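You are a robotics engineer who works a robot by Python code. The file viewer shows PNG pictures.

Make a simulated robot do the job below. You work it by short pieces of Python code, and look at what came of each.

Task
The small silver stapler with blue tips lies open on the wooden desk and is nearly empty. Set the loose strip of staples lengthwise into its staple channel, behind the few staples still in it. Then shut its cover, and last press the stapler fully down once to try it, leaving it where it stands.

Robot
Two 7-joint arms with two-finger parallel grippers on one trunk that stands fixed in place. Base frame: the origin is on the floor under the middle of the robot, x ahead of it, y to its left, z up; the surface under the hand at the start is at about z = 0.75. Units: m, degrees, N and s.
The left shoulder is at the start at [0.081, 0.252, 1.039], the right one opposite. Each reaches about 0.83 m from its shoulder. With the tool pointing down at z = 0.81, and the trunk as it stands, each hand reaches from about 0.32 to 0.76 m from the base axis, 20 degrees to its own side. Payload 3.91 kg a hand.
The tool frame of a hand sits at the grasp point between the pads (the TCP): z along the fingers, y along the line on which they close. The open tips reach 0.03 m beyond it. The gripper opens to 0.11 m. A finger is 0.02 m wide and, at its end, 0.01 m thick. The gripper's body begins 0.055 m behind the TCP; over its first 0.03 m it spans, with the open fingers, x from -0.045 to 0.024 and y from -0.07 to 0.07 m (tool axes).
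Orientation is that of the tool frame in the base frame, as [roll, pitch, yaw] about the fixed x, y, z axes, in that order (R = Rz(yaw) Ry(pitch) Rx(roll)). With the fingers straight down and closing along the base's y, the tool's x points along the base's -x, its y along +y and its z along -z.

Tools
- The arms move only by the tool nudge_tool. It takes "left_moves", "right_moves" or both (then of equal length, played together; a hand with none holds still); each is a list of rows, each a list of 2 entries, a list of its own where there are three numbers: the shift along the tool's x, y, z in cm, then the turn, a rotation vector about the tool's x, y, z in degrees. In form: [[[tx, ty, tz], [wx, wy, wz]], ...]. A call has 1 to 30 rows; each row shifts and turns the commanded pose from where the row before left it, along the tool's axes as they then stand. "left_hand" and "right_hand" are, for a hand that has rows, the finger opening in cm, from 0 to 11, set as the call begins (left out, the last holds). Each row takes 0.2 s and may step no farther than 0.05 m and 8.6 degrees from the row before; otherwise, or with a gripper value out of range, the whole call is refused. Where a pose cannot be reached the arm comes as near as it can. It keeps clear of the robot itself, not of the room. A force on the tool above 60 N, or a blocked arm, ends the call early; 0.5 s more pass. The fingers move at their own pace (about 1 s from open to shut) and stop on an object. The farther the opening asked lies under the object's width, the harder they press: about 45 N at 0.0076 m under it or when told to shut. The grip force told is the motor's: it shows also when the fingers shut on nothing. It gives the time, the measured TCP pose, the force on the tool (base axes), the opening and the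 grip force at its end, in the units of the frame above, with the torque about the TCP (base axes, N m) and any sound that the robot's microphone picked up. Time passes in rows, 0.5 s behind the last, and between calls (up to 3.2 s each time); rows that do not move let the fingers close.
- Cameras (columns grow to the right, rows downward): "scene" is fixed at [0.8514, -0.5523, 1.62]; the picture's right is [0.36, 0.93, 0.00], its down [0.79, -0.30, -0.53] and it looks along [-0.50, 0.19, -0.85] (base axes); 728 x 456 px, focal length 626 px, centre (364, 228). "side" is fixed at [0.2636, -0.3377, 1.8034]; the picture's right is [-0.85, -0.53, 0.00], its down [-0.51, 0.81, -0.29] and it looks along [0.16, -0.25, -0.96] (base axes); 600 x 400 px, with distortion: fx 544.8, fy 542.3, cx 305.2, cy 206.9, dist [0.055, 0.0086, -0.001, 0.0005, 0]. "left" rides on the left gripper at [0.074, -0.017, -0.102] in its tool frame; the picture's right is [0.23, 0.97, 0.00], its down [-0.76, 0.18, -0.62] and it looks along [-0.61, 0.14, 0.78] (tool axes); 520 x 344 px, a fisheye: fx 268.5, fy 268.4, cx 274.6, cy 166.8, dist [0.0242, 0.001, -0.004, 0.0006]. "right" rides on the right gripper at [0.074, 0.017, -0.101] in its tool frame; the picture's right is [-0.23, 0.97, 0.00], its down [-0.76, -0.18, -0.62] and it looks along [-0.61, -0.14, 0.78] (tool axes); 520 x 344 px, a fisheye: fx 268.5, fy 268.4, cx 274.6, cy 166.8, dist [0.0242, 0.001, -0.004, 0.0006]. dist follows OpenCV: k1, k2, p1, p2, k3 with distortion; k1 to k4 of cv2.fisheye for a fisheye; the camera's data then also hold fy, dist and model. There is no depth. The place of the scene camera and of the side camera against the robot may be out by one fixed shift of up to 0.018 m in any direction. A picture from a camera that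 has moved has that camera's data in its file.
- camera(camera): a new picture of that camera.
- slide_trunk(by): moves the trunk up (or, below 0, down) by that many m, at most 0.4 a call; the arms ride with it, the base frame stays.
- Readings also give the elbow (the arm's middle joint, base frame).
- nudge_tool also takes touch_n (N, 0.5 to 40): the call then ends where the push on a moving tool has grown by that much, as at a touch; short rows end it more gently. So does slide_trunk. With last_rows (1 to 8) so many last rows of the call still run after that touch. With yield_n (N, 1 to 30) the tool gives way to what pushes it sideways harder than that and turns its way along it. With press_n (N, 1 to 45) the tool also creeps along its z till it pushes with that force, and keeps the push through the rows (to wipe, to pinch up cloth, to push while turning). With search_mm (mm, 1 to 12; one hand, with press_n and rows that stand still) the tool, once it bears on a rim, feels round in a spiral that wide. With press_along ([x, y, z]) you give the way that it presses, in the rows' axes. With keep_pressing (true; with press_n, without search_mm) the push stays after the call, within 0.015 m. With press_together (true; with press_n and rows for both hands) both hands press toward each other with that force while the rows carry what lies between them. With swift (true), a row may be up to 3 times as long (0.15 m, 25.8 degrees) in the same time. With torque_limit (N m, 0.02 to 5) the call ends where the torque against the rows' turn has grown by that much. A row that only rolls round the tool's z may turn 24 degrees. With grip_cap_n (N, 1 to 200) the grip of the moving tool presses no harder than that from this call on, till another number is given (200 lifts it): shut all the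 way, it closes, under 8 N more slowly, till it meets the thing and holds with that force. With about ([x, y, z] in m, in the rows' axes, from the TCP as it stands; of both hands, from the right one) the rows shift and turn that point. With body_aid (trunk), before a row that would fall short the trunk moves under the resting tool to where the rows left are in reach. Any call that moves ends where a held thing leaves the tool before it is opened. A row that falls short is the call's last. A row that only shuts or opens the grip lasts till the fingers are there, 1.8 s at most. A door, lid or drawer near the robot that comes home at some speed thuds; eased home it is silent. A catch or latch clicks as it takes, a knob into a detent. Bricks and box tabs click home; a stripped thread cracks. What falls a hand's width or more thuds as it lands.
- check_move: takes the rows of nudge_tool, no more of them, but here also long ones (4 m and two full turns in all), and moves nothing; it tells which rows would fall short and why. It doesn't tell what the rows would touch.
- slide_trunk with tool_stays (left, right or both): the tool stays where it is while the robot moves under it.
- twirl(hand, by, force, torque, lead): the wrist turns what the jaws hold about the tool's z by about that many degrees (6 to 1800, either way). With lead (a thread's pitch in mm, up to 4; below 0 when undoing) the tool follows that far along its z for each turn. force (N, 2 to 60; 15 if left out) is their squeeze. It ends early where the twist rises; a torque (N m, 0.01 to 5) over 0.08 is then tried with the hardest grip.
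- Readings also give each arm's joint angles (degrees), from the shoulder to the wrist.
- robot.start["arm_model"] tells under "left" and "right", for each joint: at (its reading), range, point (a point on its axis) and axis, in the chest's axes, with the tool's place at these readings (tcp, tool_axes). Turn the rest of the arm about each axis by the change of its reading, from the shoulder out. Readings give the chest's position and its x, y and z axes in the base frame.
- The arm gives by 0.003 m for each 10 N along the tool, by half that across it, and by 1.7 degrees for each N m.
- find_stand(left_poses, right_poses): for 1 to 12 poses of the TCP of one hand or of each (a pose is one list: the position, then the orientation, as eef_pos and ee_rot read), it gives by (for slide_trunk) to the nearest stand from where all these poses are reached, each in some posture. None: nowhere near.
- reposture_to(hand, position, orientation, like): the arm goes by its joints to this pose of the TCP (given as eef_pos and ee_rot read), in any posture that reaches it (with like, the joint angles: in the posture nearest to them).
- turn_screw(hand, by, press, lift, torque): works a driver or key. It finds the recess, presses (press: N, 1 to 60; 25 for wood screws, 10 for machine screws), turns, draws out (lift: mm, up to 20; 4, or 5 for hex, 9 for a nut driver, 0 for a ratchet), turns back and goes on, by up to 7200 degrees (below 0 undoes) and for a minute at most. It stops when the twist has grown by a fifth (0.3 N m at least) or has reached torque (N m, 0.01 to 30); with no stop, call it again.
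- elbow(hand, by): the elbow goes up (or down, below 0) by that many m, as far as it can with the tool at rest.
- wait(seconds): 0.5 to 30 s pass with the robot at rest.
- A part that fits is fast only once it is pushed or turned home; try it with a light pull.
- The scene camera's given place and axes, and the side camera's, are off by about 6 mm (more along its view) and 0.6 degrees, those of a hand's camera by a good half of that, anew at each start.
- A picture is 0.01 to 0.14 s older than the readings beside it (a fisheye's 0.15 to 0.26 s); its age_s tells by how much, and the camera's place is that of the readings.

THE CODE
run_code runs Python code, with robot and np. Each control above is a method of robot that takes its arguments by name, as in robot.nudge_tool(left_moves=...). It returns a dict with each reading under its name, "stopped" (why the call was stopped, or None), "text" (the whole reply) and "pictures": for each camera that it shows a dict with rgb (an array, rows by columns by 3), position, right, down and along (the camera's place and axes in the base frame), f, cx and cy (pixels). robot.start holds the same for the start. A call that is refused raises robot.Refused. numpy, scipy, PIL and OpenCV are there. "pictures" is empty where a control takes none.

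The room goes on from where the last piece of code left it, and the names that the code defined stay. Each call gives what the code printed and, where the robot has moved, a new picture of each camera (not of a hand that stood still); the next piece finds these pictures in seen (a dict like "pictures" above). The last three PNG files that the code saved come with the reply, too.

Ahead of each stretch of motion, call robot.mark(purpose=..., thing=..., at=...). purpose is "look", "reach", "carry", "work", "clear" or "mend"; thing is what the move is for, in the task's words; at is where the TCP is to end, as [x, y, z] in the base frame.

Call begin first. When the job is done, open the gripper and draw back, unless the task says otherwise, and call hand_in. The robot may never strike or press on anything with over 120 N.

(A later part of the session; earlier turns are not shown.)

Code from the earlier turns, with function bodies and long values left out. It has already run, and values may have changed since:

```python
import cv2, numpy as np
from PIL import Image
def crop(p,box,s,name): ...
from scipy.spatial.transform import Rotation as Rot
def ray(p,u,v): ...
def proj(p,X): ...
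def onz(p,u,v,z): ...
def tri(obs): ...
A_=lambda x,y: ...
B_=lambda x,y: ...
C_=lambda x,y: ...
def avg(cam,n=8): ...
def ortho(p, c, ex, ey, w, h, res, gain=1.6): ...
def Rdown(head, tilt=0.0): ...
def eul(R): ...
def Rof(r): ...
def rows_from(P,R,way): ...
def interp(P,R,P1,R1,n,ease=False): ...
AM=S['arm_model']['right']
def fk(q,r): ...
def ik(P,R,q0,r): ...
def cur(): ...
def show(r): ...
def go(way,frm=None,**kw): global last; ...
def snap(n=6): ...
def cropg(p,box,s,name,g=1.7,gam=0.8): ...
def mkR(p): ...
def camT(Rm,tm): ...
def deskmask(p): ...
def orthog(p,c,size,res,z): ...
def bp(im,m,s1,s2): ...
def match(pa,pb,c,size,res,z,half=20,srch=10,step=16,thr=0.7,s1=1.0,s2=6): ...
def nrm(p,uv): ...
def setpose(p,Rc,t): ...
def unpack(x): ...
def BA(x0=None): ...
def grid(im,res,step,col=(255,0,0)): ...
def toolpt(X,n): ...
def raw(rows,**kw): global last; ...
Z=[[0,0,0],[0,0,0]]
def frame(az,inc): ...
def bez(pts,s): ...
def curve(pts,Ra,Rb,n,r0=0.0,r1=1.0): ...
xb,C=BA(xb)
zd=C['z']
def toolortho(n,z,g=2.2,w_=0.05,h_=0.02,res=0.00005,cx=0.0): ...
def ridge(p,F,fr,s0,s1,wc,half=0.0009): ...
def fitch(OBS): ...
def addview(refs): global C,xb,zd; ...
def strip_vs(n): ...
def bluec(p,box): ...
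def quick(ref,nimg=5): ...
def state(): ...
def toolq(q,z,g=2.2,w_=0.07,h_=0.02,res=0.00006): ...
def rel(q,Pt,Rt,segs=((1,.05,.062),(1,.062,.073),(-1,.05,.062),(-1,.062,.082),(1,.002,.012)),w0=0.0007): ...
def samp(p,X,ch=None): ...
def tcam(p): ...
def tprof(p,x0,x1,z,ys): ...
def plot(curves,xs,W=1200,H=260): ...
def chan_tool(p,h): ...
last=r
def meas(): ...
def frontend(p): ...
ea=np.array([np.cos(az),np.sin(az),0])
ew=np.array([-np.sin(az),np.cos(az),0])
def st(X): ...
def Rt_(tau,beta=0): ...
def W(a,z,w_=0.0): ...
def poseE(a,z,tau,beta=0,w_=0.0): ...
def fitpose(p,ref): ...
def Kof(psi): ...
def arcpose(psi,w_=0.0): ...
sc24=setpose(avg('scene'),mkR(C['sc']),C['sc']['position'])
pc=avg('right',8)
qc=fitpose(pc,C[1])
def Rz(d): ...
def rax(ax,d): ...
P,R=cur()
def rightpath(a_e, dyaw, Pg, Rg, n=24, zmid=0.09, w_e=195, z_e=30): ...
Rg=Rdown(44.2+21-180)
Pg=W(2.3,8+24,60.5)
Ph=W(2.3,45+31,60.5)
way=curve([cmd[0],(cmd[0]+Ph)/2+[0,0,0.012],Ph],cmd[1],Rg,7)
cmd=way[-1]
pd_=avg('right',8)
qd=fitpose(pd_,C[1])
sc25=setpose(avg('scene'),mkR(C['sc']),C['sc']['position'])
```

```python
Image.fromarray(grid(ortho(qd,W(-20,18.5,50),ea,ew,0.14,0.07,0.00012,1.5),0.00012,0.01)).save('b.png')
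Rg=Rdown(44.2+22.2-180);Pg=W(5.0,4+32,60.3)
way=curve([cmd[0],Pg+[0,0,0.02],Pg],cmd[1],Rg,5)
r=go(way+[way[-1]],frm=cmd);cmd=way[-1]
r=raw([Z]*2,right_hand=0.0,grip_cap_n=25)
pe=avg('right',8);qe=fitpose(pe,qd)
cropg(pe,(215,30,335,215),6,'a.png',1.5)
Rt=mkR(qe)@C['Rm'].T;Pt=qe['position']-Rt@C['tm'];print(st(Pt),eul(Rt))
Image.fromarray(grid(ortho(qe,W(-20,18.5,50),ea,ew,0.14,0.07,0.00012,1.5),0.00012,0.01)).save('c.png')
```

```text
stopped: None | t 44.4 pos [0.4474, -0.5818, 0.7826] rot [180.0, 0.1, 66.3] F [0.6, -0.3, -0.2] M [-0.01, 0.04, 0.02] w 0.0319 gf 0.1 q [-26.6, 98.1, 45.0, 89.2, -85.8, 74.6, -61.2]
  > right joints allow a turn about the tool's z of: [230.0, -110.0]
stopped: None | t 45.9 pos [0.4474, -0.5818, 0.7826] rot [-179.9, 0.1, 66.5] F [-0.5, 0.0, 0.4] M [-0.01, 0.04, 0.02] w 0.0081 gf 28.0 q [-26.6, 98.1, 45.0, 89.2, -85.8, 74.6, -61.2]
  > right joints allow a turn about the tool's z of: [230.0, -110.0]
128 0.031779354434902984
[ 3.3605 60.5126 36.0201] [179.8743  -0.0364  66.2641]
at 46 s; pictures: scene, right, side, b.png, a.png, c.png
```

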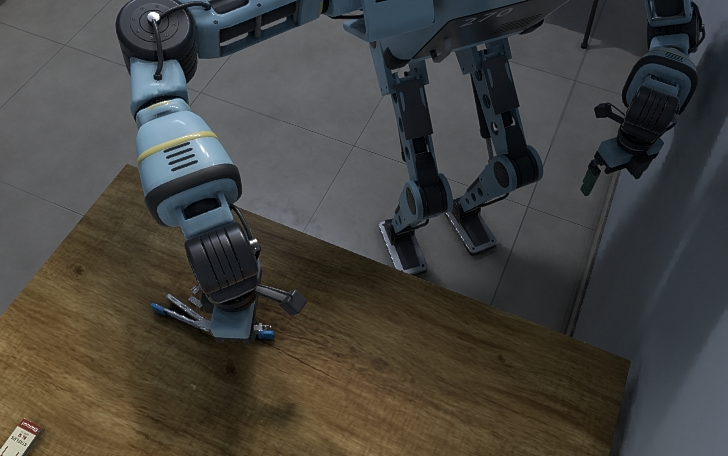

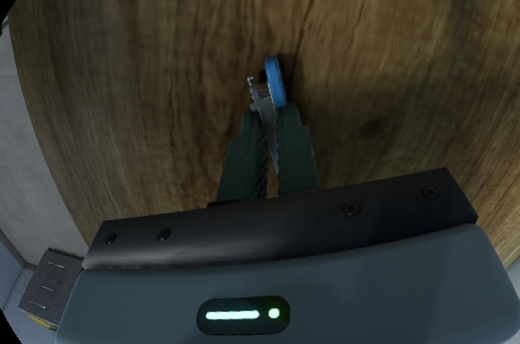

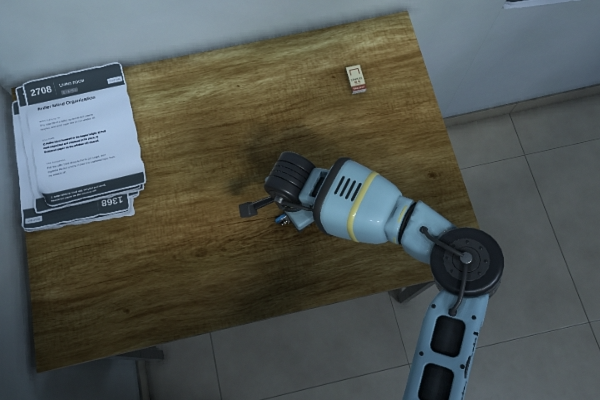

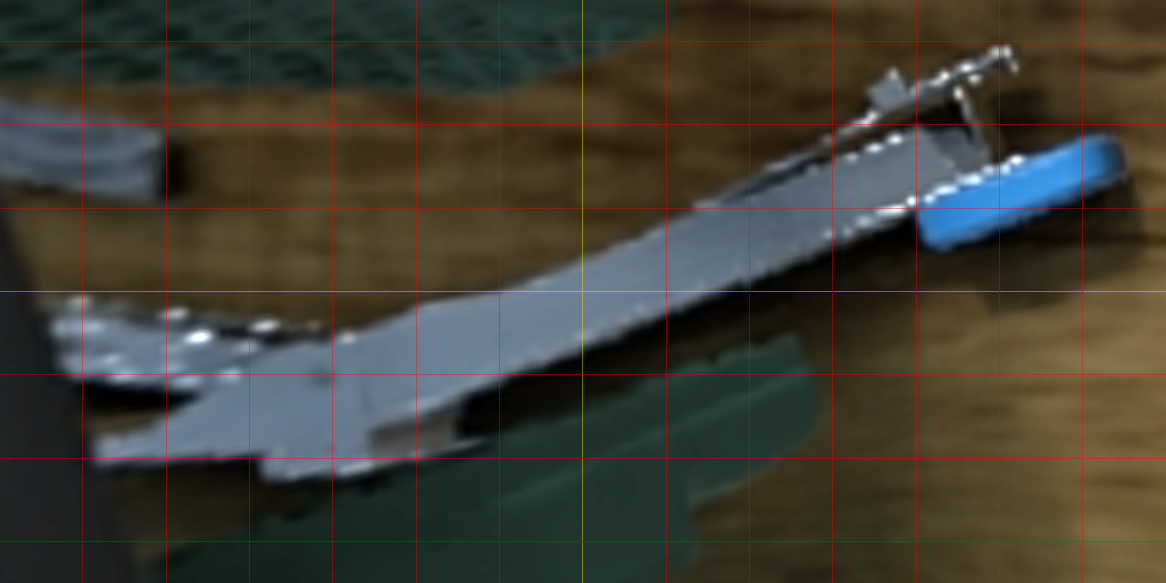

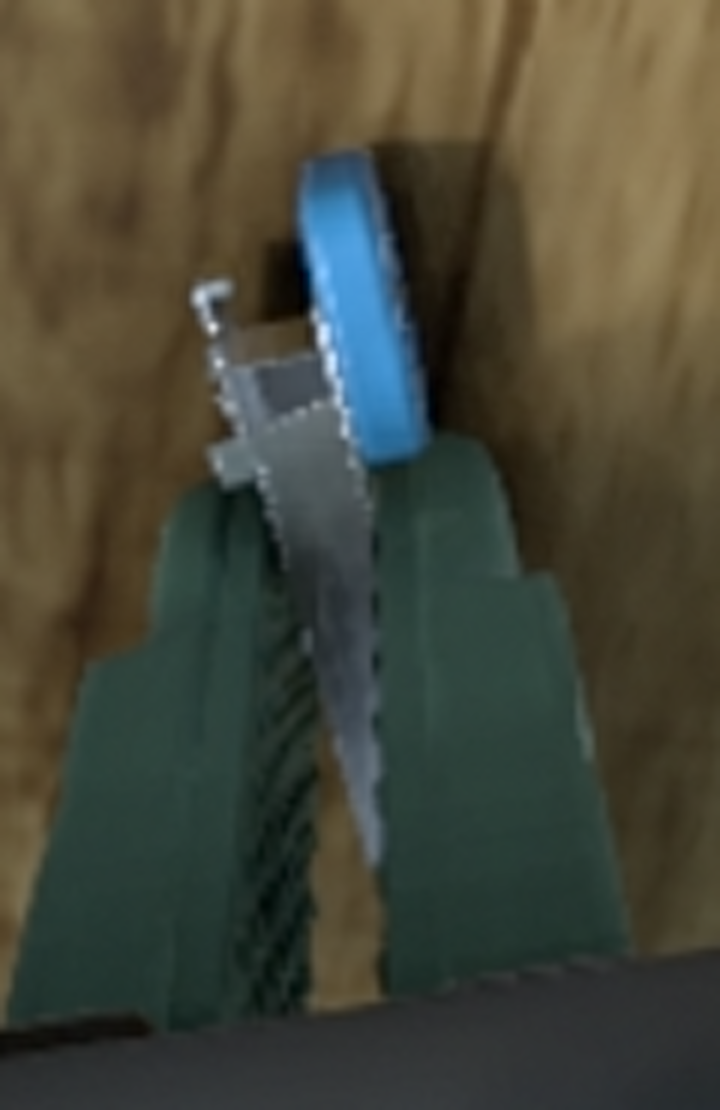

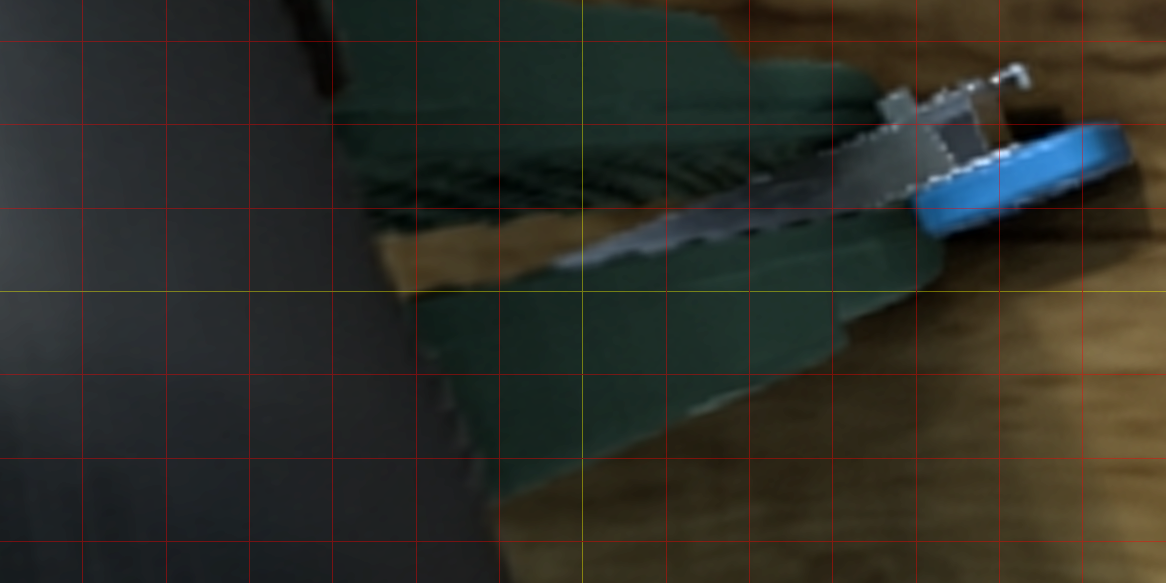

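```python
def fixed(cam):
    k={'scene':'sc','side':'sd'}[cam];return setpose(avg(cam,6),mkR(C[k]),C[k]['position'])
sc26=fixed('scene')
Image.fromarray(np.vstack([grid(ortho(p,W(-95,18.5,45),ea,ew,0.13,0.06,0.00011,1.3),0.00011,0.01) for p in (sc25,sc26)])).save('b.png')
```

```text
at 46 s; pictures: b.png
```

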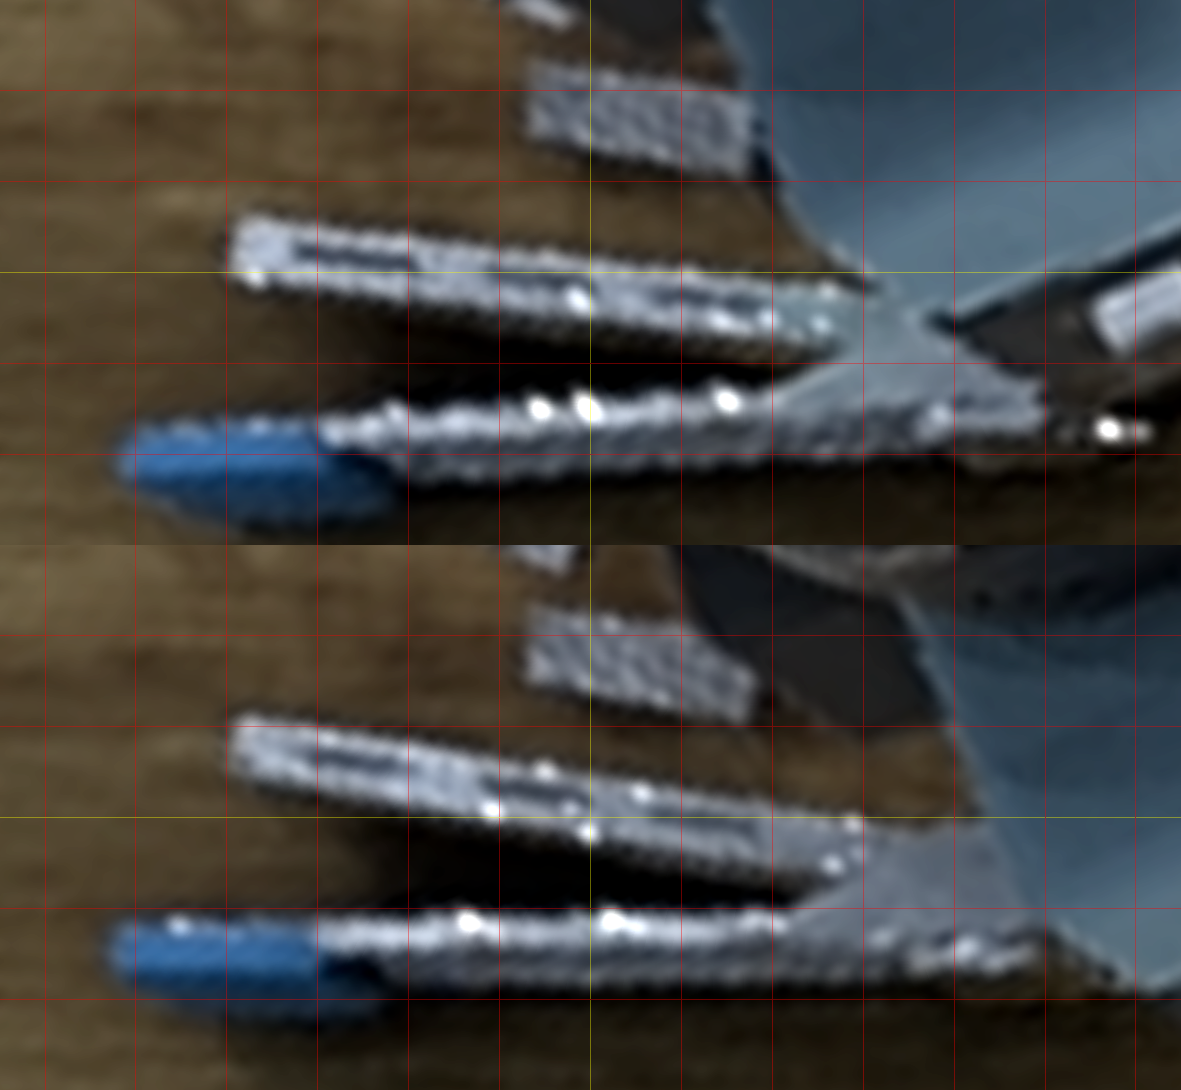

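```python
Pg,Rg=Pt.copy(),Rt.copy()
stp=np.array([W(-148,10.5,27),W(-148,21,27),W(-148,0,27),W(-134,10,56),W(-33,10,28),W(44,21,65),W(44,0,65),W(33,10,77)])
stp_t=(stp-Pg)@Rg
body_t=np.array([[x,y,z] for x in(-0.045,0.024) for y in(-0.07,0.07) for z in(-0.055,-0.11)]+[[0.074+dx,0.017+dy,-0.102+dz] for dx in(-.02,.02) for dy in(-.02,.02) for dz in(-.02,.02)]+[[0.055*np.cos(t),0.055*np.sin(t),-0.19] for t in np.arange(0,6.2,0.8)])
def joints_xyz(q,r):
    T=np.eye(4);out=[];Cc=np.array(r['chest axes']).T;c=np.array(r['chest position'])
    for i in range(7):
        a=np.array(AM['axis'][i]);a=a/np.linalg.norm(a);p=np.array(AM['point'][i])
        out.append(c+Cc@(T[:3,:3]@p+T[:3,3]))
        Rr=Rot.from_rotvec(a*np.radians(q[i]-AM['at'][i])).as_matrix();Mx=np.eye(4);Mx[:3,:3]=Rr;Mx[:3,3]=p-Rr@p;T=T@Mx
    return np.array(out)
def clear(way,held=None,q=None,every=1):
    q=np.array(last['right_joint angles']) if q is None else q
    for i,(p_,R_) in enumerate(way):
        q,e=ik(np.array(p_),R_,q,last)
        b=np.array([st(x) for x in p_+body_t@R_.T]);over=b[b[:,1]<255]
        s='' if held is None else 'held minz %.0f'%min(st(x)[2] for x in p_+held@R_.T)
        if i%every==0 or i==len(way)-1: print(i,st(p_).round(),'body minz over desk',round(over[:,2].min()) if len(over) else None,'min w of low body',round(b[b[:,2]<8][:,1].min()) if (b[:,2]<8).any() else None,s,'q',np.round(q),'elbow',st(joints_xyz(q,last)[3]).round(),round(e,1))
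xs=Rz(0.3)@ea;yaw=-172.3
Rend=Rz(yaw)@rax(xs,90)@Rg;Pend=W(-185,33.2,195)-Rend[:,2]*0.0255
Pup=Pend+[0,0,0.03]
way1=[];n=29
for i in range(1,n+1):
    s=i/n;s=0.7*s+0.3*(3*s*s-2*s**3);t=np.clip((s-0.06)/0.88,0,1);t2=np.clip((s-0.3)/0.65,0,1);t2=0.5*t2+0.5*(3*t2*t2-2*t2**3)
    way1.append((bez([Pg,Pg+[0,0,0.14],Pend+[0,0,0.12],Pup],s),Rz(yaw*t)@rax(xs,90*t2)@Rg))
rows=rows_from(Pg,Rg,way1);print(max(np.linalg.norm(r_[1]) for r_ in rows),max(np.linalg.norm(r_[0]) for r_ in rows))
clear(way1+[(Pend,Rend)],stp_t,every=2)
print(robot.check_move(right_moves=rows_from(Pg,Rg,way1+[(Pend,Rend)]))['text'])
print([st(x).round(1) for x in Pend+stp_t@Rend.T])
```

```text
10.223710212737899 1.4841426583941615
0 [ 3. 61. 46.] body minz over desk 101 min w of low body None held minz 10 q [-25.  97.  46.  89. -86.  76. -61.] elbow [-210.  274.  307.] 0.0
2 [-0. 64. 67.] body minz over desk 122 min w of low body None held minz 31 q [-23.  96.  47.  91. -87.  80. -57.] elbow [-217.  278.  306.] 0.0
4 [-7. 70. 87.] body minz over desk 142 min w of low body None held minz 51 q [-20.  93.  49.  93. -88.  85. -44.] elbow [-227.  285.  301.] 0.0
6 [-19.  79. 104.] body minz over desk 159 min w of low body None held minz 68 q [-17.  90.  51.  96. -90.  90. -31.] elbow [-240.  295.  292.] 0.0
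8 [-35.  92. 118.] body minz over desk 173 min w of low body None held minz 82 q [-15.  86.  54.  99. -92.  96. -17.] elbow [-254.  308.  278.] 0.0
10 [-54. 108. 129.] body minz over desk 176 min w of low body None held minz 90 q [-13.  80.  58. 100. -90. 100.  -5.] elbow [-270.  326.  257.] 0.0
12 [-76. 126. 134.] body minz over desk 166 min w of low body None held minz 91 q [-11.  71.  63. 102. -86. 102.   6.] elbow [-289.  356.  224.] 0.0
14 [-98. 145. 136.] body minz over desk 148 min w of low body None held minz 89 q [ -9.  60.  69. 105. -84. 100.  16.] elbow [-304.  401.  179.] 0.0
16 [-121.  164.  133.] body minz over desk 122 min w of low body None held minz 84 q [ -7.  46.  75. 110. -83.  95.  24.] elbow [-304.  458.  127.] 0.0
18 [-141.  181.  126.] body minz over desk 93 min w of low body None held minz 79 q [ -3.  32.  80. 117. -85.  87.  28.] elbow [-281.  520.   75.] 0.0
20 [-159.  195.  116.] body minz over desk 88 min w of low body None held minz 72 q [  2.  17.  83. 123. -89.  77.  28.] elbow [-233.  574.   28.] 0.0
22 [-172.  207.  104.] body minz over desk 63 min w of low body None held minz 64 q [  8.   4.  85. 128. -94.  67.  26.] elbow [-168.  613.   -6.] 0.0
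24 [-182.  215.   91.] body minz over desk None min w of low body None held minz 55 q [  15.   -7.   86.  131. -100.   57.   21.] elbow [-100.  635.  -25.] 0.0
26 [-187.  219.   77.] body minz over desk None min w of low body 276 held minz 44 q [  21.  -14.   86.  131. -103.   48.   14.] elbow [-45. 643. -30.] 0.0
28 [-189.  220.   63.] body minz over desk None min w of low body 268 held minz 31 q [  21.  -15.   86.  129. -100.   48.   10.] elbow [-40. 646. -29.] 0.0
29 [-189.  220.   33.] body minz over desk None min w of low body 268 held minz 1 q [ 22. -17.  86. 125. -96.  47.   2.] elbow [-30. 648. -29.] 0.0
every row is in reach
[array([-34.9, 216.1,   0.5]), array([-36.4, 226.5,   0.5]), array([-33.4, 205.7,   0.5]), array([-48.8, 213.6,  29.5]), array([-148.7,  199.6,    0.9]), array([-226.7,  199.7,   37.5]), array([-223.8,  178.9,   37.5]), array([-214.3,  190.4,   49.6])]
at 46 s; pictures: scene, side
```

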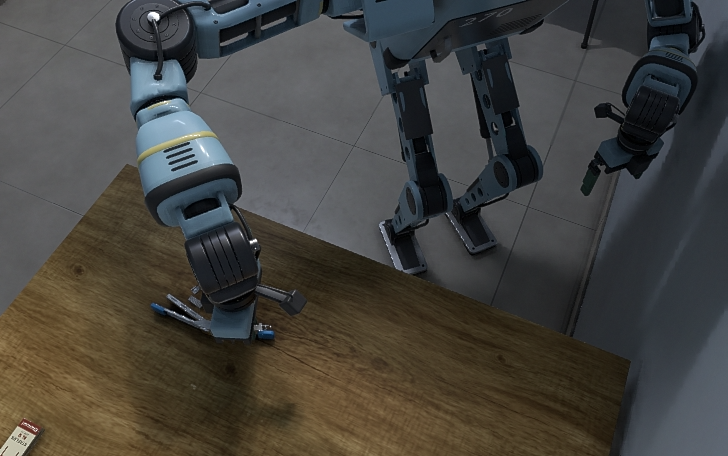

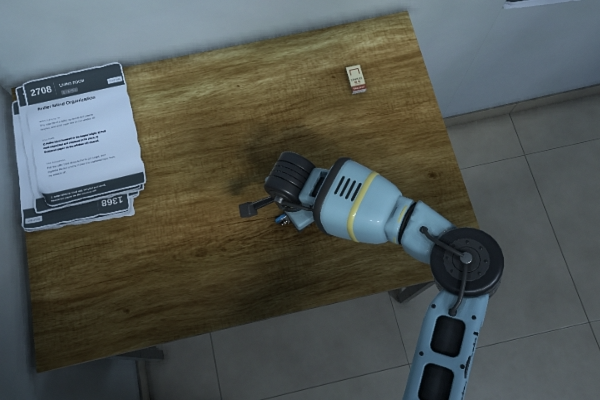

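```python
way1=[];n=36
for i in range(1,n+1):
    s=i/n;s=0.75*s+0.25*(3*s*s-2*s**3);t=np.clip((s-0.06)/0.9,0,1);t2=np.clip((s-0.3)/0.66,0,1);t2=0.6*t2+0.4*(3*t2*t2-2*t2**3)
    way1.append((bez([Pg,Pg+[0,0,0.14],Pend+[0,0,0.12],Pup],s),Rz(yaw*t)@rax(xs,90*t2)@Rg))
rows=rows_from(Pg,Rg,way1);print(max(np.linalg.norm(r_[1]) for r_ in rows))
# way back, for the check only
Rv=Rdown(44.2+7.7);Pv=W(-160,60,198)
back=[(Pend-Rend[:,2]*0.02,Rend),(Pend-Rend[:,2]*0.02+[0,0,0.07],Rend)]+interp(Pend-Rend[:,2]*0.02+[0,0,0.07],Rend,Pv+[0,0,0.04],Rv,4)+[(Pv-[0,0,0.025],Rv),(Pv+[0,0,0.03],Rv)]+[(W(-160*(1-s),90,198*(1-s)),Rz(172*s)@Rv) for s in (0.25,0.5,0.75,1)]
print(robot.check_move(right_moves=rows_from(Pg,Rg,way1[2::3]+[(Pend,Rend)]+back))['text'])
robot.mark(purpose='mend',thing='tipped stapler',at=list(map(float,Pend)))
r=go(way1[:7],frm=(Pg,Rg));cmd=way1[6]
cropg(fixed('scene'),(130,260,310,370),6,'a.png',1.3)
```

```text
7.775405056532715
right hand would fall short: row 14, 17, 18 (row 14: the arm would meet the robot's body; short by 0.009 m and 0.0 degrees; another posture of the arm reaches the last pose; with body_aid the robot looks for a place from which the rows are in reach)
stopped: None | t 47.8 pos [0.4282, -0.5838, 0.8417] rot [179.6, 0.3, 45.2] F [0.1, -0.5, -0.4] M [0.01, -0.01, 0.01] w 0.0081 gf 28.5 q [-16.9, 92.2, 48.3, 94.1, -89.1, 87.6, -39.5]
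  > right joints allow a turn about the tool's z of: [210.0, -130.0]
at 48 s; pictures: scene, right, side, a.png
```

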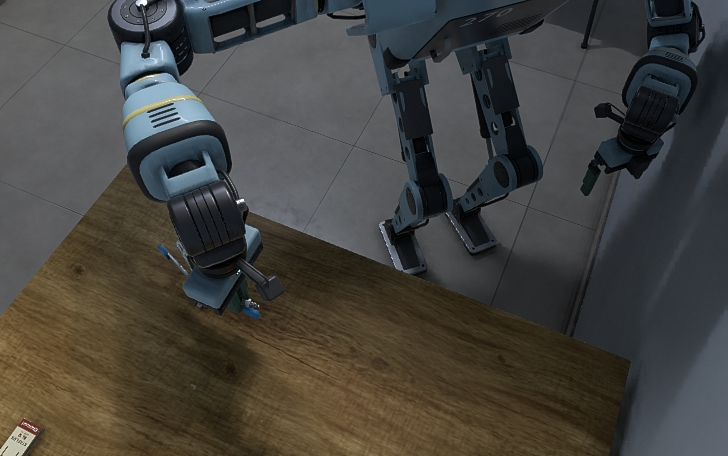

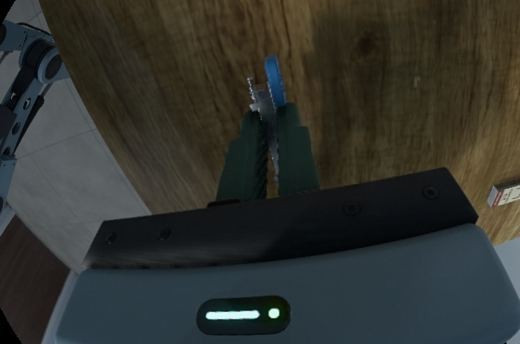

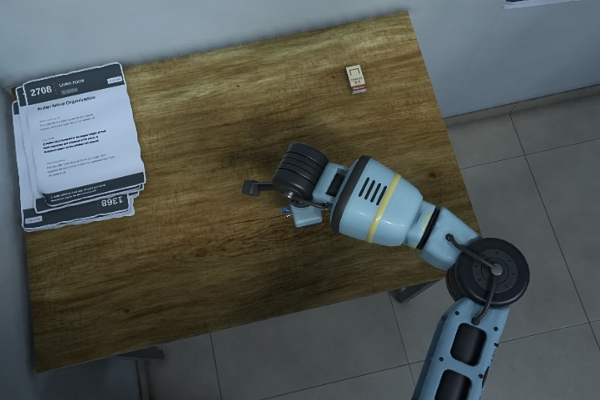

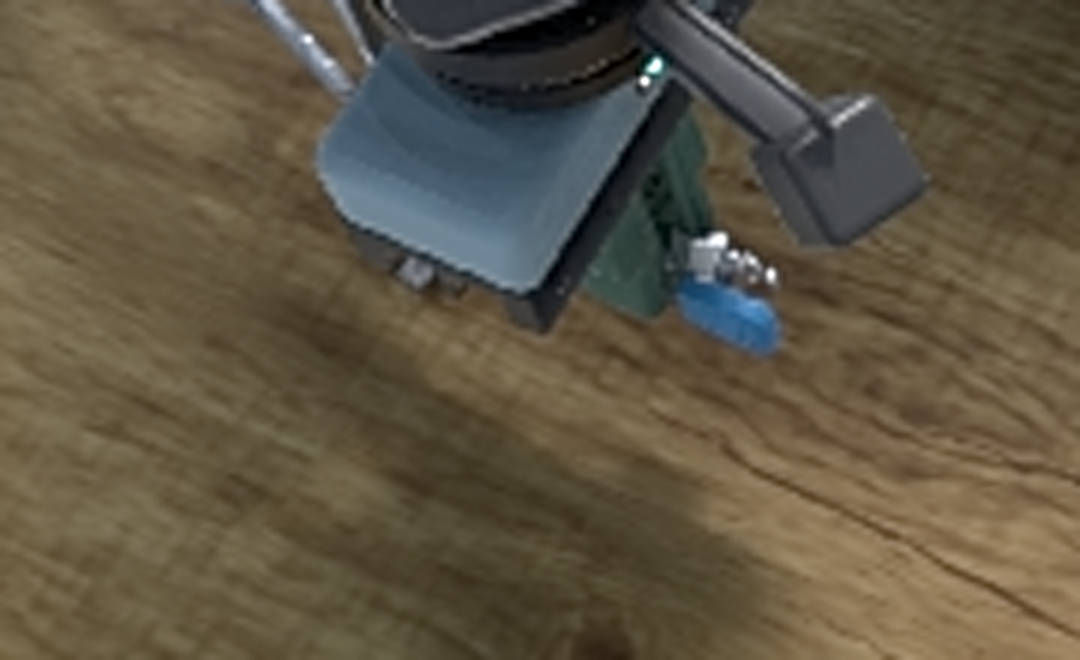

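```python
def plan(a_e,dy,w_e):
    yaw=-(180.3-dy)
    Rend=Rz(yaw)@rax(xs,90)@Rg;Pend=W(a_e,33.2,w_e)-Rend[:,2]*0.0255;Pup=Pend+[0,0,0.03]
    P0_,R0_=cmd;y0=-np.degrees(Rot.from_matrix(R0_@Rg.T).magnitude())
    way=[];n=29
    for i in range(1,n+1):
        s=i/n;s=0.8*s+0.2*(3*s*s-2*s**3);t=np.clip(s/0.95,0,1);t2=np.clip((s-0.15)/0.8,0,1);t2=0.6*t2+0.4*(3*t2*t2-2*t2**3)
        way.append((bez([P0_,P0_+[-0.02,0,0.06],Pend+[0,0,0.12],Pup],s),Rz(y0+(yaw-y0)*t)@rax(xs,90*t2)@Rg))
    Xs=Rz(yaw)@xs
    Rv=np.stack([Xs,np.cross([0,0,-1],Xs),[0,0,-1]],1);Pv=W(a_e,0,w_e)-Xs*0.055+[0,0,0.036]
    Pb=Pend-Rend[:,2]*0.022
    back=[(Pb,Rend),(Pb+[0,0,0.035],Rend)]+curve([Pb+[0,0,0.035],Pb+[0,0,0.11],Pv+[0,0,0.10],Pv+[0,0,0.04]],Rend,Rv,6,0.1,0.95)+[(Pv,Rv),(Pv+[0,0,0.05],Rv)]+[((Pv+[0,0,0.05])*(1-s)+s*W(0,80,0),Rz(-yaw*s)@Rv) for s in (0.25,0.5,0.75,1)]
    return way,(Pend,Rend),back
for a_e,dy,w_e in ((-185,8,188),(-220,8,190),(-250,8,190),(-220,0,190),(-250,0,190),(-220,13,185),(-185,13,185),(-260,-8,195)):
    way,E_,back=plan(a_e,dy,w_e)
    print(a_e,dy,w_e,robot.check_move(right_moves=rows_from(*cmd,way[1::3]+[E_]+back))['text'][:150])
```

```text
-185 8 188 right hand would fall short: row 15, 16, 17, 18 (row 15: joint 4 at its end (1 is at the shoulder); short by 0.005 m and 3.0 degrees; another posture 
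-220 8 190 every row is in reach
-250 8 190 every row is in reach
-220 0 190 right hand would fall short: row 13, 15, 16, 17, 18 (row 13: the arm would meet the robot's body; short by 0.01 m and 0.0 degrees; another posture of 
-250 0 190 every row is in reach
-220 13 185 every row is in reach
-185 13 185 right hand would fall short: row 16 (row 16: joint 4 at its end (1 is at the shoulder); short by 0.016 m and 16.0 degrees; another posture of the arm 
-260 -8 195 right hand would fall short: row 16 (row 16: joint 4 at its end (1 is at the shoulder); short by 0.02 m and 18.0 degrees; another posture of the arm r
at 48 s; pictures: scene, side
```

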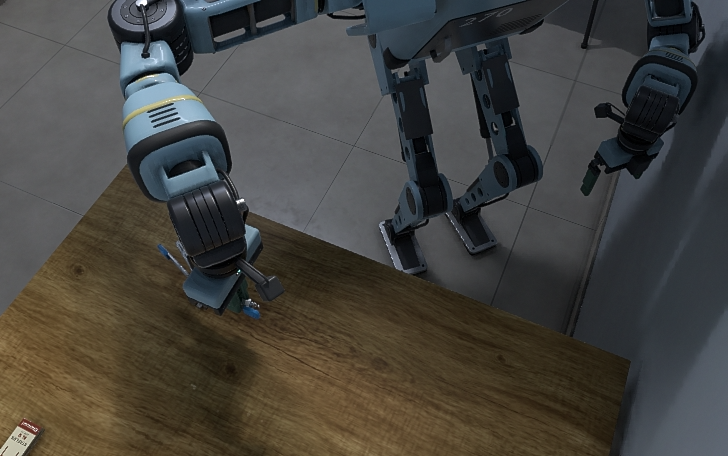

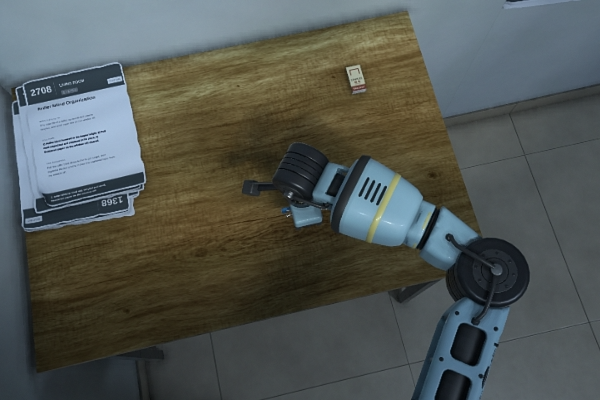

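```python
way,(Pend,Rend),back=plan(-235,8,190)
rows=rows_from(*cmd,way);print(max(np.linalg.norm(r_[1]) for r_ in rows))
clear(way+[(Pend,Rend)],stp_t,every=4)
print(robot.check_move(right_moves=rows)['text'])
robot.mark(purpose='mend',thing='tipped stapler',at=list(map(float,Pend)))
r=go(way+[way[-1]],frm=cmd);cmd=way[-1];print(r['right_elbow'])
sc27=fixed('scene');sd27=fixed('side');pf=avg('right',6)
cropg(sc27,(120,150,280,330),6,'a.png',1.3);cropg(sd27,(330,170,500,310),6,'b.png',1.4);crop(pf,(0,0,520,344),2,'c.png')
```

```text
7.899118216135152
0 [-13.  74.  99.] body minz over desk 154 min w of low body None held minz 63 q [-17.  92.  49.  94. -89.  88. -35.] elbow [-234.  290.  297.] 0.0
4 [-31.  87. 117.] body minz over desk 172 min w of low body None held minz 81 q [-14.  87.  52.  97. -91.  95. -16.] elbow [-250.  303.  282.] 0.0
8 [-65. 109. 130.] body minz over desk 166 min w of low body None held minz 88 q [-10.  76.  58.  97. -86. 100.  -0.] elbow [-278.  337.  241.] 0.0
12 [-112.  138.  135.] body minz over desk 141 min w of low body None held minz 88 q [ -7.  58.  70. 102. -83. 100.  14.] elbow [-302.  405.  171.] 0.0
16 [-161.  168.  131.] body minz over desk 102 min w of low body None held minz 82 q [ -4.  37.  81. 109. -83.  92.  22.] elbow [-290.  497.   92.] 0.0
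20 [-203.  194.  116.] body minz over desk 82 min w of low body None held minz 72 q [  4.  16.  88. 117. -87.  78.  23.] elbow [-224.  575.   21.] 0.0
24 [-230.  210.   92.] body minz over desk 42 min w of low body None held minz 56 q [ 15.  -1.  92. 123. -94.  63.  17.] elbow [-125.  611.  -23.] 0.0
28 [-239.  215.   63.] body minz over desk None min w of low body 263 held minz 31 q [ 22.  -9.  93. 122. -96.  54.   8.] elbow [-64. 617. -34.] 0.0
29 [-239.  215.   33.] body minz over desk None min w of low body 263 held minz 1 q [ 23. -10.  93. 118. -93.  54.   1.] elbow [-53. 618. -35.] 0.0
every row is in reach
stopped: None | t 54.1 pos [0.1661, -0.642, 0.811] rot [-90.2, -22.0, -127.5] F [-0.4, -0.6, 0.2] M [-0.01, 0.07, 0.03] w 0.0081 gf 28.1 q [18.5, -8.4, 90.6, 122.4, -94.2, 50.7, 8.8]
  > right joints allow a turn about the tool's z of: [160.0, -180.0]
[-0.0095, -0.2317, 0.7164]
at 54 s; pictures: scene, right, side, a.png, b.png, c.png
```

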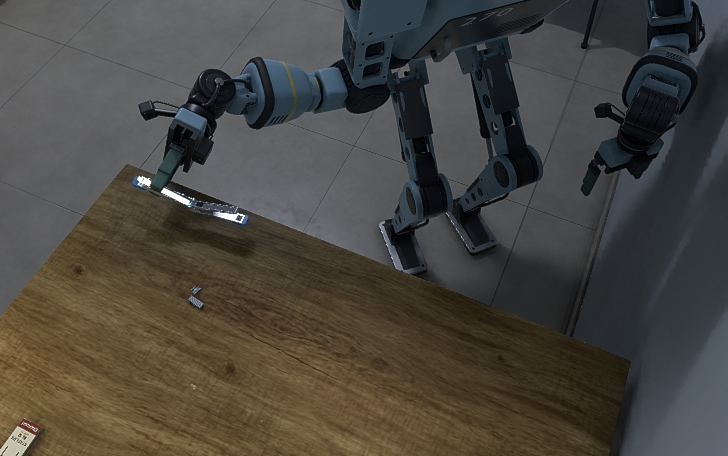

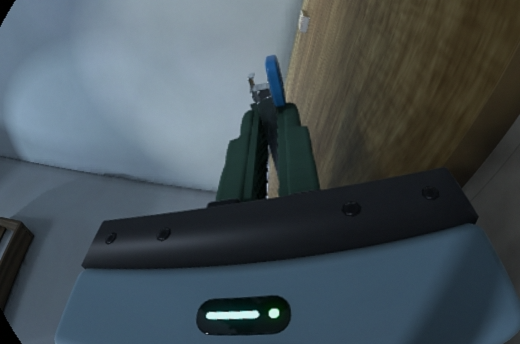

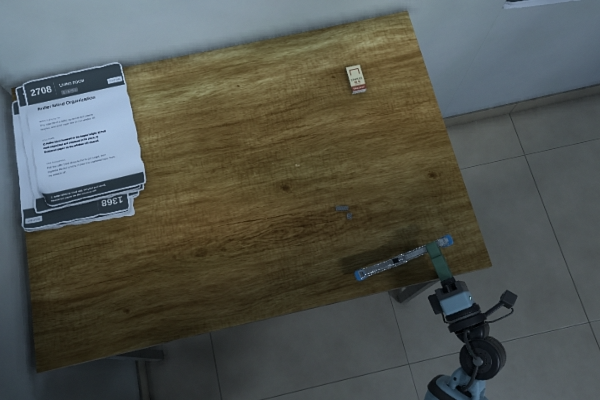

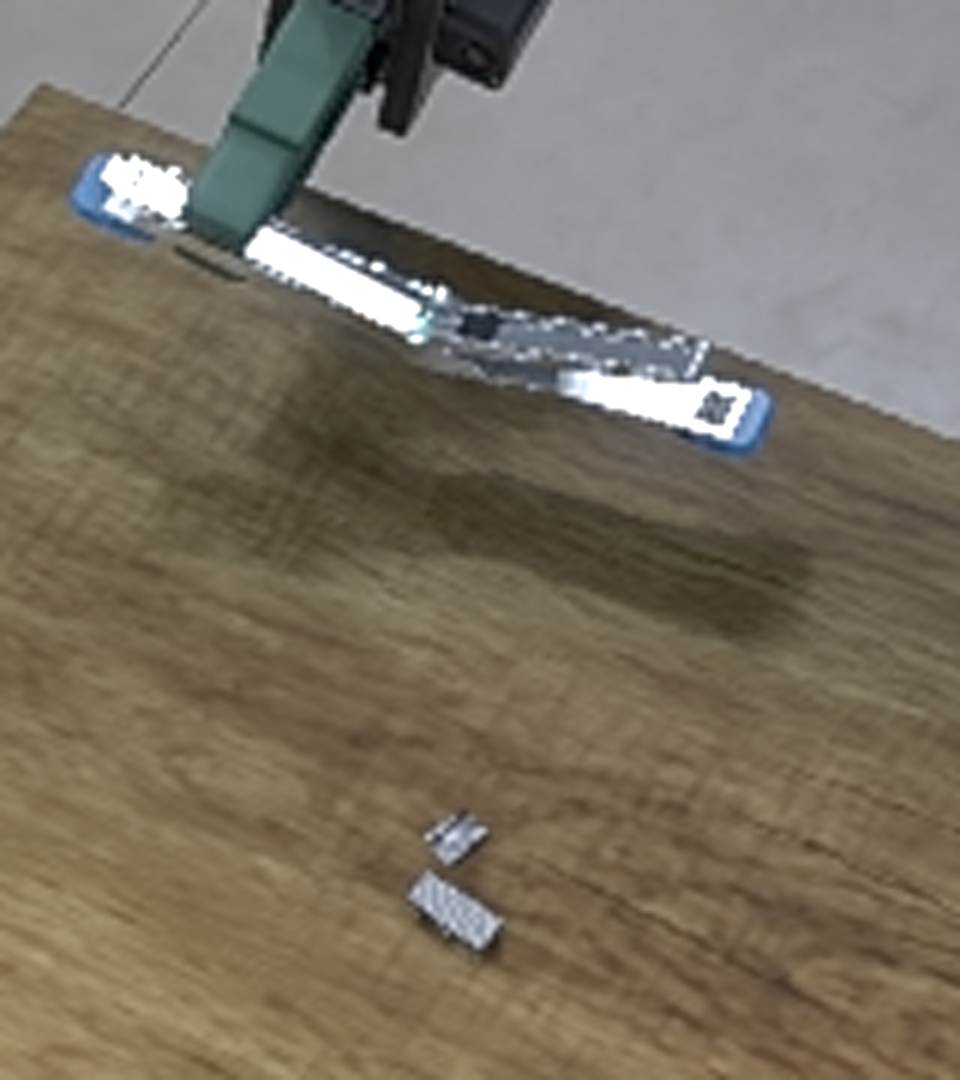

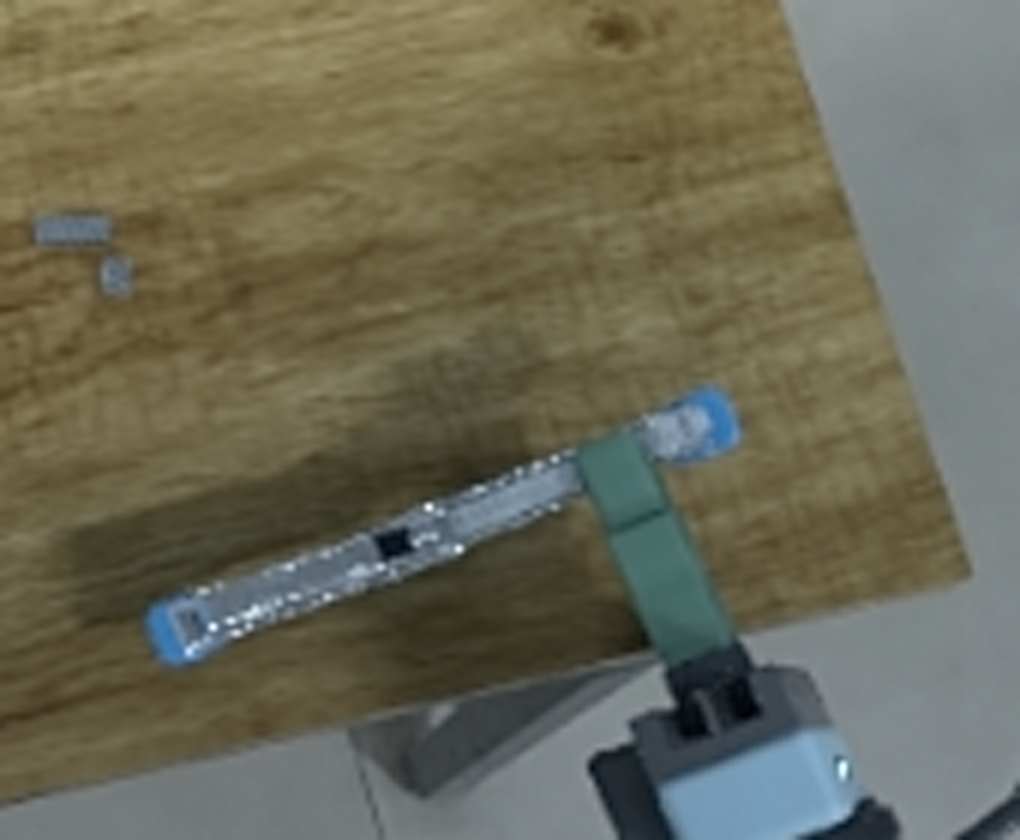

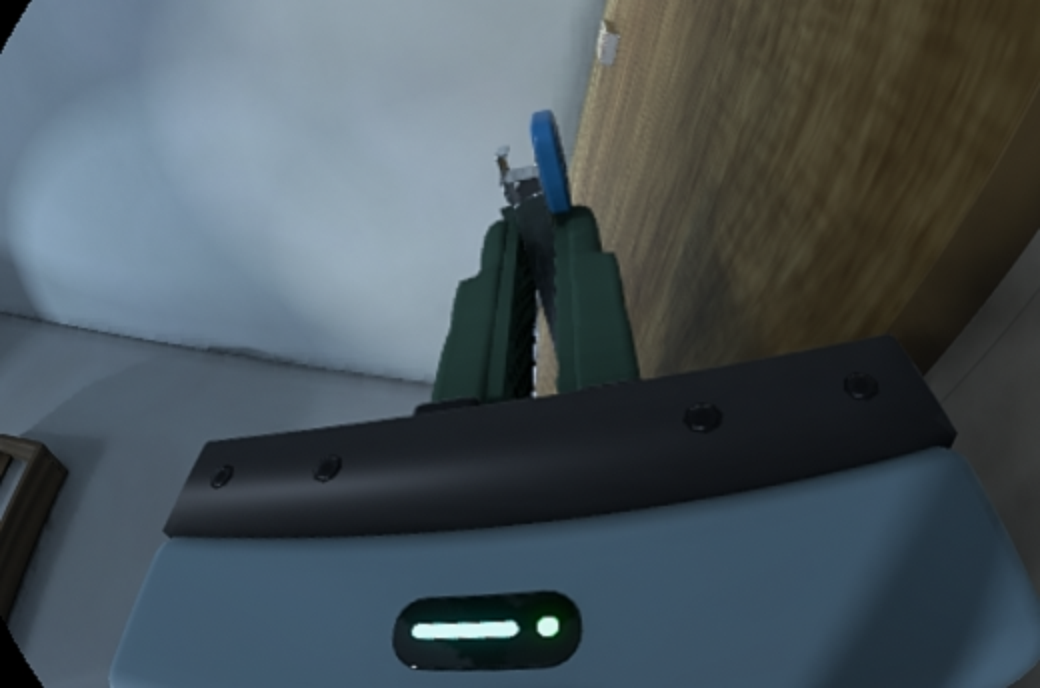

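```python
def T2(a,b,oa=(120,150),sa=6,ob=(330,170),sb=6,pa=None,pb=None):
    X,e=tri([(pa or sc27,oa[0]+a[0]/sa-.5,oa[1]+a[1]/sa-.5),(pb or sd27,ob[0]+b[0]/sb-.5,ob[1]+b[1]/sb-.5)]);return st(X).round(1),e
print('base tip',T2((757,422),(163,634)),'anvil',T2((717,408),(192,623)),'pusher',T2((480,325),(394,543)),'cap',T2((88,187),(724,417)))
print('expected',[st(x).round(1) for x in cmd[0]+stp_t@cmd[1].T])
```

```text
base tip (array([-88.7, 212.4,  34.5]), [0.5, 0.5]) anvil (array([-98.9, 210.8,  36.8]), [0.2, 0.2]) pusher (array([-165.4,  201.3,   47.6]), [0.5, 0.5]) cap (array([-273.6,  186.3,   65.6]), [0.5, 0.5])
expected [array([-84.9, 211.1,  30.5]), array([-86.4, 221.5,  30.5]), array([-83.4, 200.7,  30.5]), array([-98.8, 208.6,  59.5]), array([-198.7,  194.6,   30.9]), array([-276.7,  194.7,   67.5]), array([-273.8,  173.9,   67.5]), array([-264.3,  185.4,   79.6])]
at 54 s; pictures: none, as the robot has not moved
```

```python
dz=np.cumsum([6,7,6,4,2.5,1.5,1,1]+[0.7]*9)/1000
way=[(cmd[0]-[0,0,d],cmd[1]) for d in dz]
r=go(way,frm=cmd,touch_n=2.0)
print(st(r['right_eef_pos']))
sc28=fixed('scene');sd28=fixed('side');pf=avg('right',6)
cropg(sc28,(120,150,280,270),7,'a.png',1.2);crop(pf,(200,30,460,230),4,'c.png')
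```

```text
stopped: stopped in row 12 (right hand): the force on the tool changed by as much as was asked; the commanded pose now lies on the row's line, as far along as the tool got | t 57.3 pos [0.167, -0.6403, 0.7812] rot [-90.1, -21.9, -127.5] F [1.0, -0.4, 0.7] M [0.05, -0.08, -0.05] w 0.0081 gf 28.4 q [20.4, -10.0, 90.7, 118.2, -91.2, 51.2, 1.4]
  > right joints allow a turn about the tool's z of: [170.0, -170.0]
  > stopped in row 12 (right hand): the force on the tool changed by as much as was asked; the commanded pose now lies on the row's line, as far along as the tool got
[-238.3307  214.7061   34.6779]
at 57 s; pictures: scene, right, side, a.png, c.png
```

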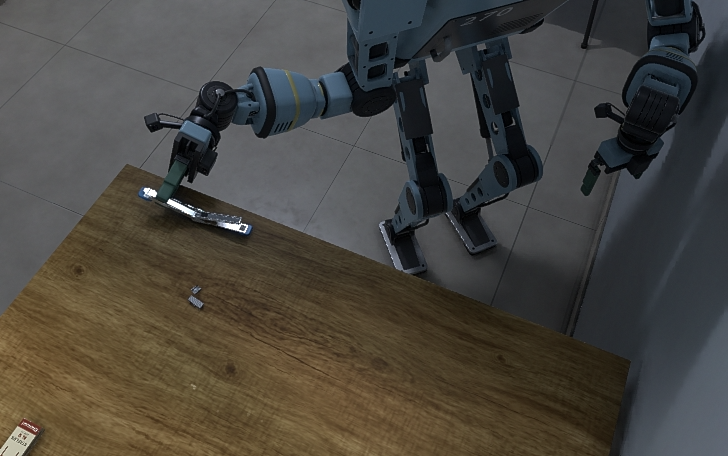

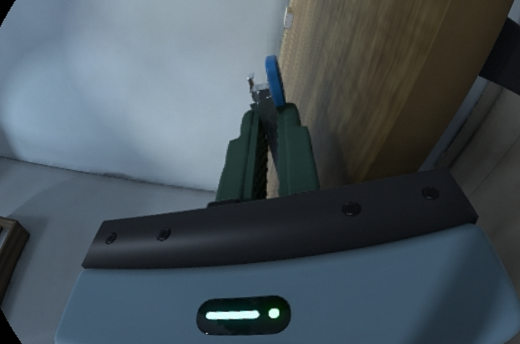

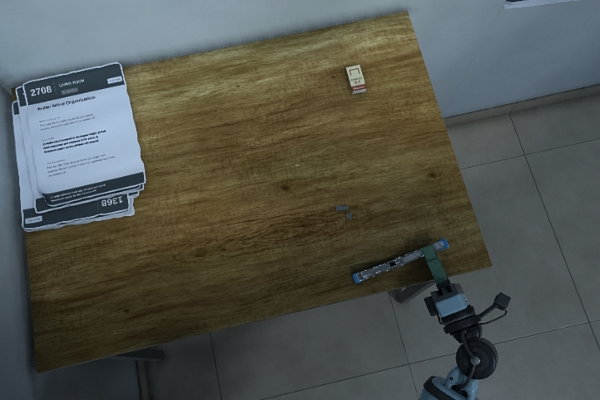

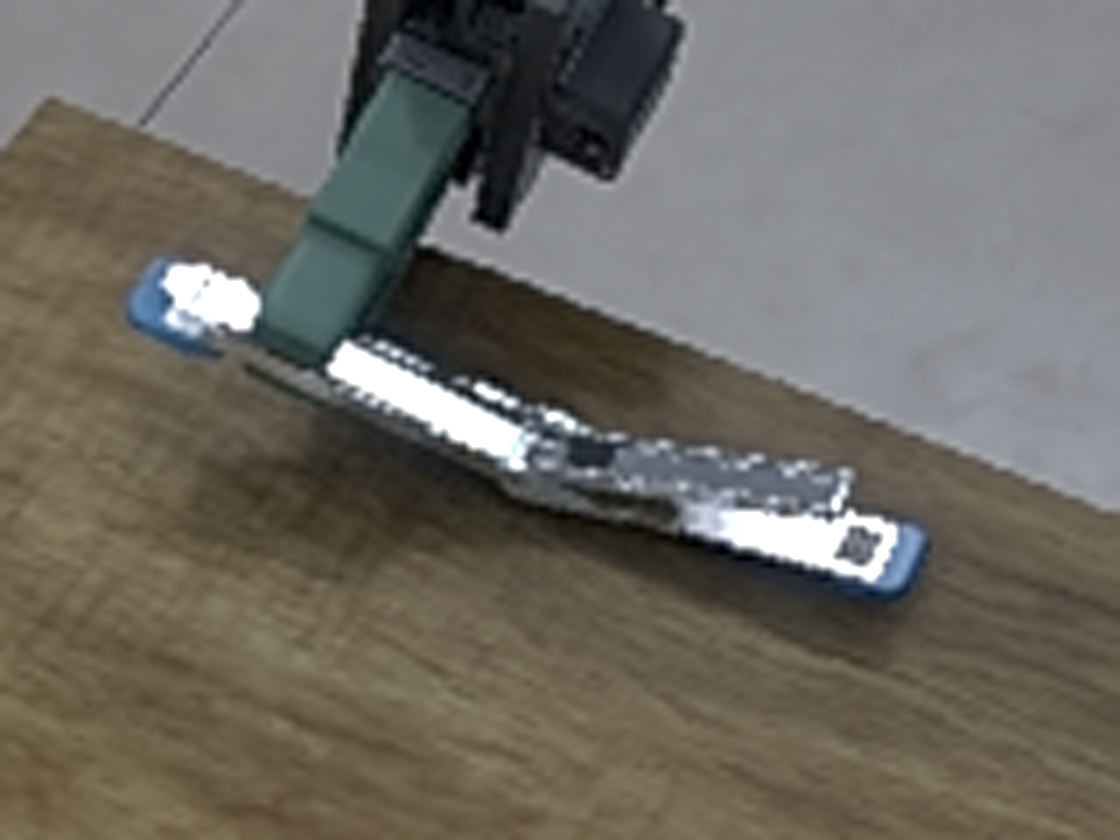

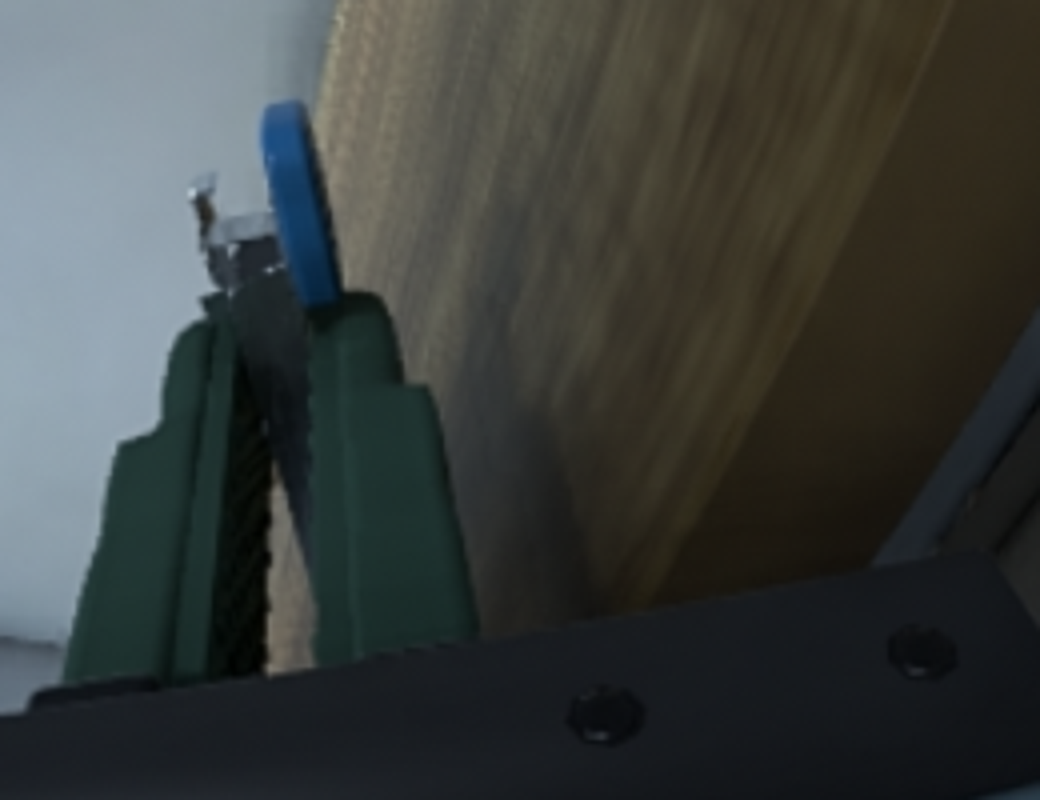

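```python
robot.mark(purpose='clear',thing='stapler',at=list(map(float,Pend-Rend[:,2]*0.024)))
r=raw([Z]*2,right_hand=2.1)
ph=avg('right',4);a=cropg(ph,(215,40,345,210),5,None,1.6)
sc29=fixed('scene');b=cropg(sc29,(120,150,280,270),5,None,1.2)
Image.fromarray(a).save('a.png');Image.fromarray(b).save('b.png')
```

```text
stopped: None | t 58.0 pos [0.167, -0.6403, 0.7812] rot [-90.1, -21.9, -127.5] F [0.1, 0.0, 0.1] M [0.02, -0.05, 0.02] w 0.0209 gf 0.1 q [20.4, -10.0, 90.7, 118.2, -91.2, 51.2, 1.4]
  > right joints allow a turn about the tool's z of: [170.0, -170.0]
at 58 s; pictures: scene, right, side, a.png, b.png
```

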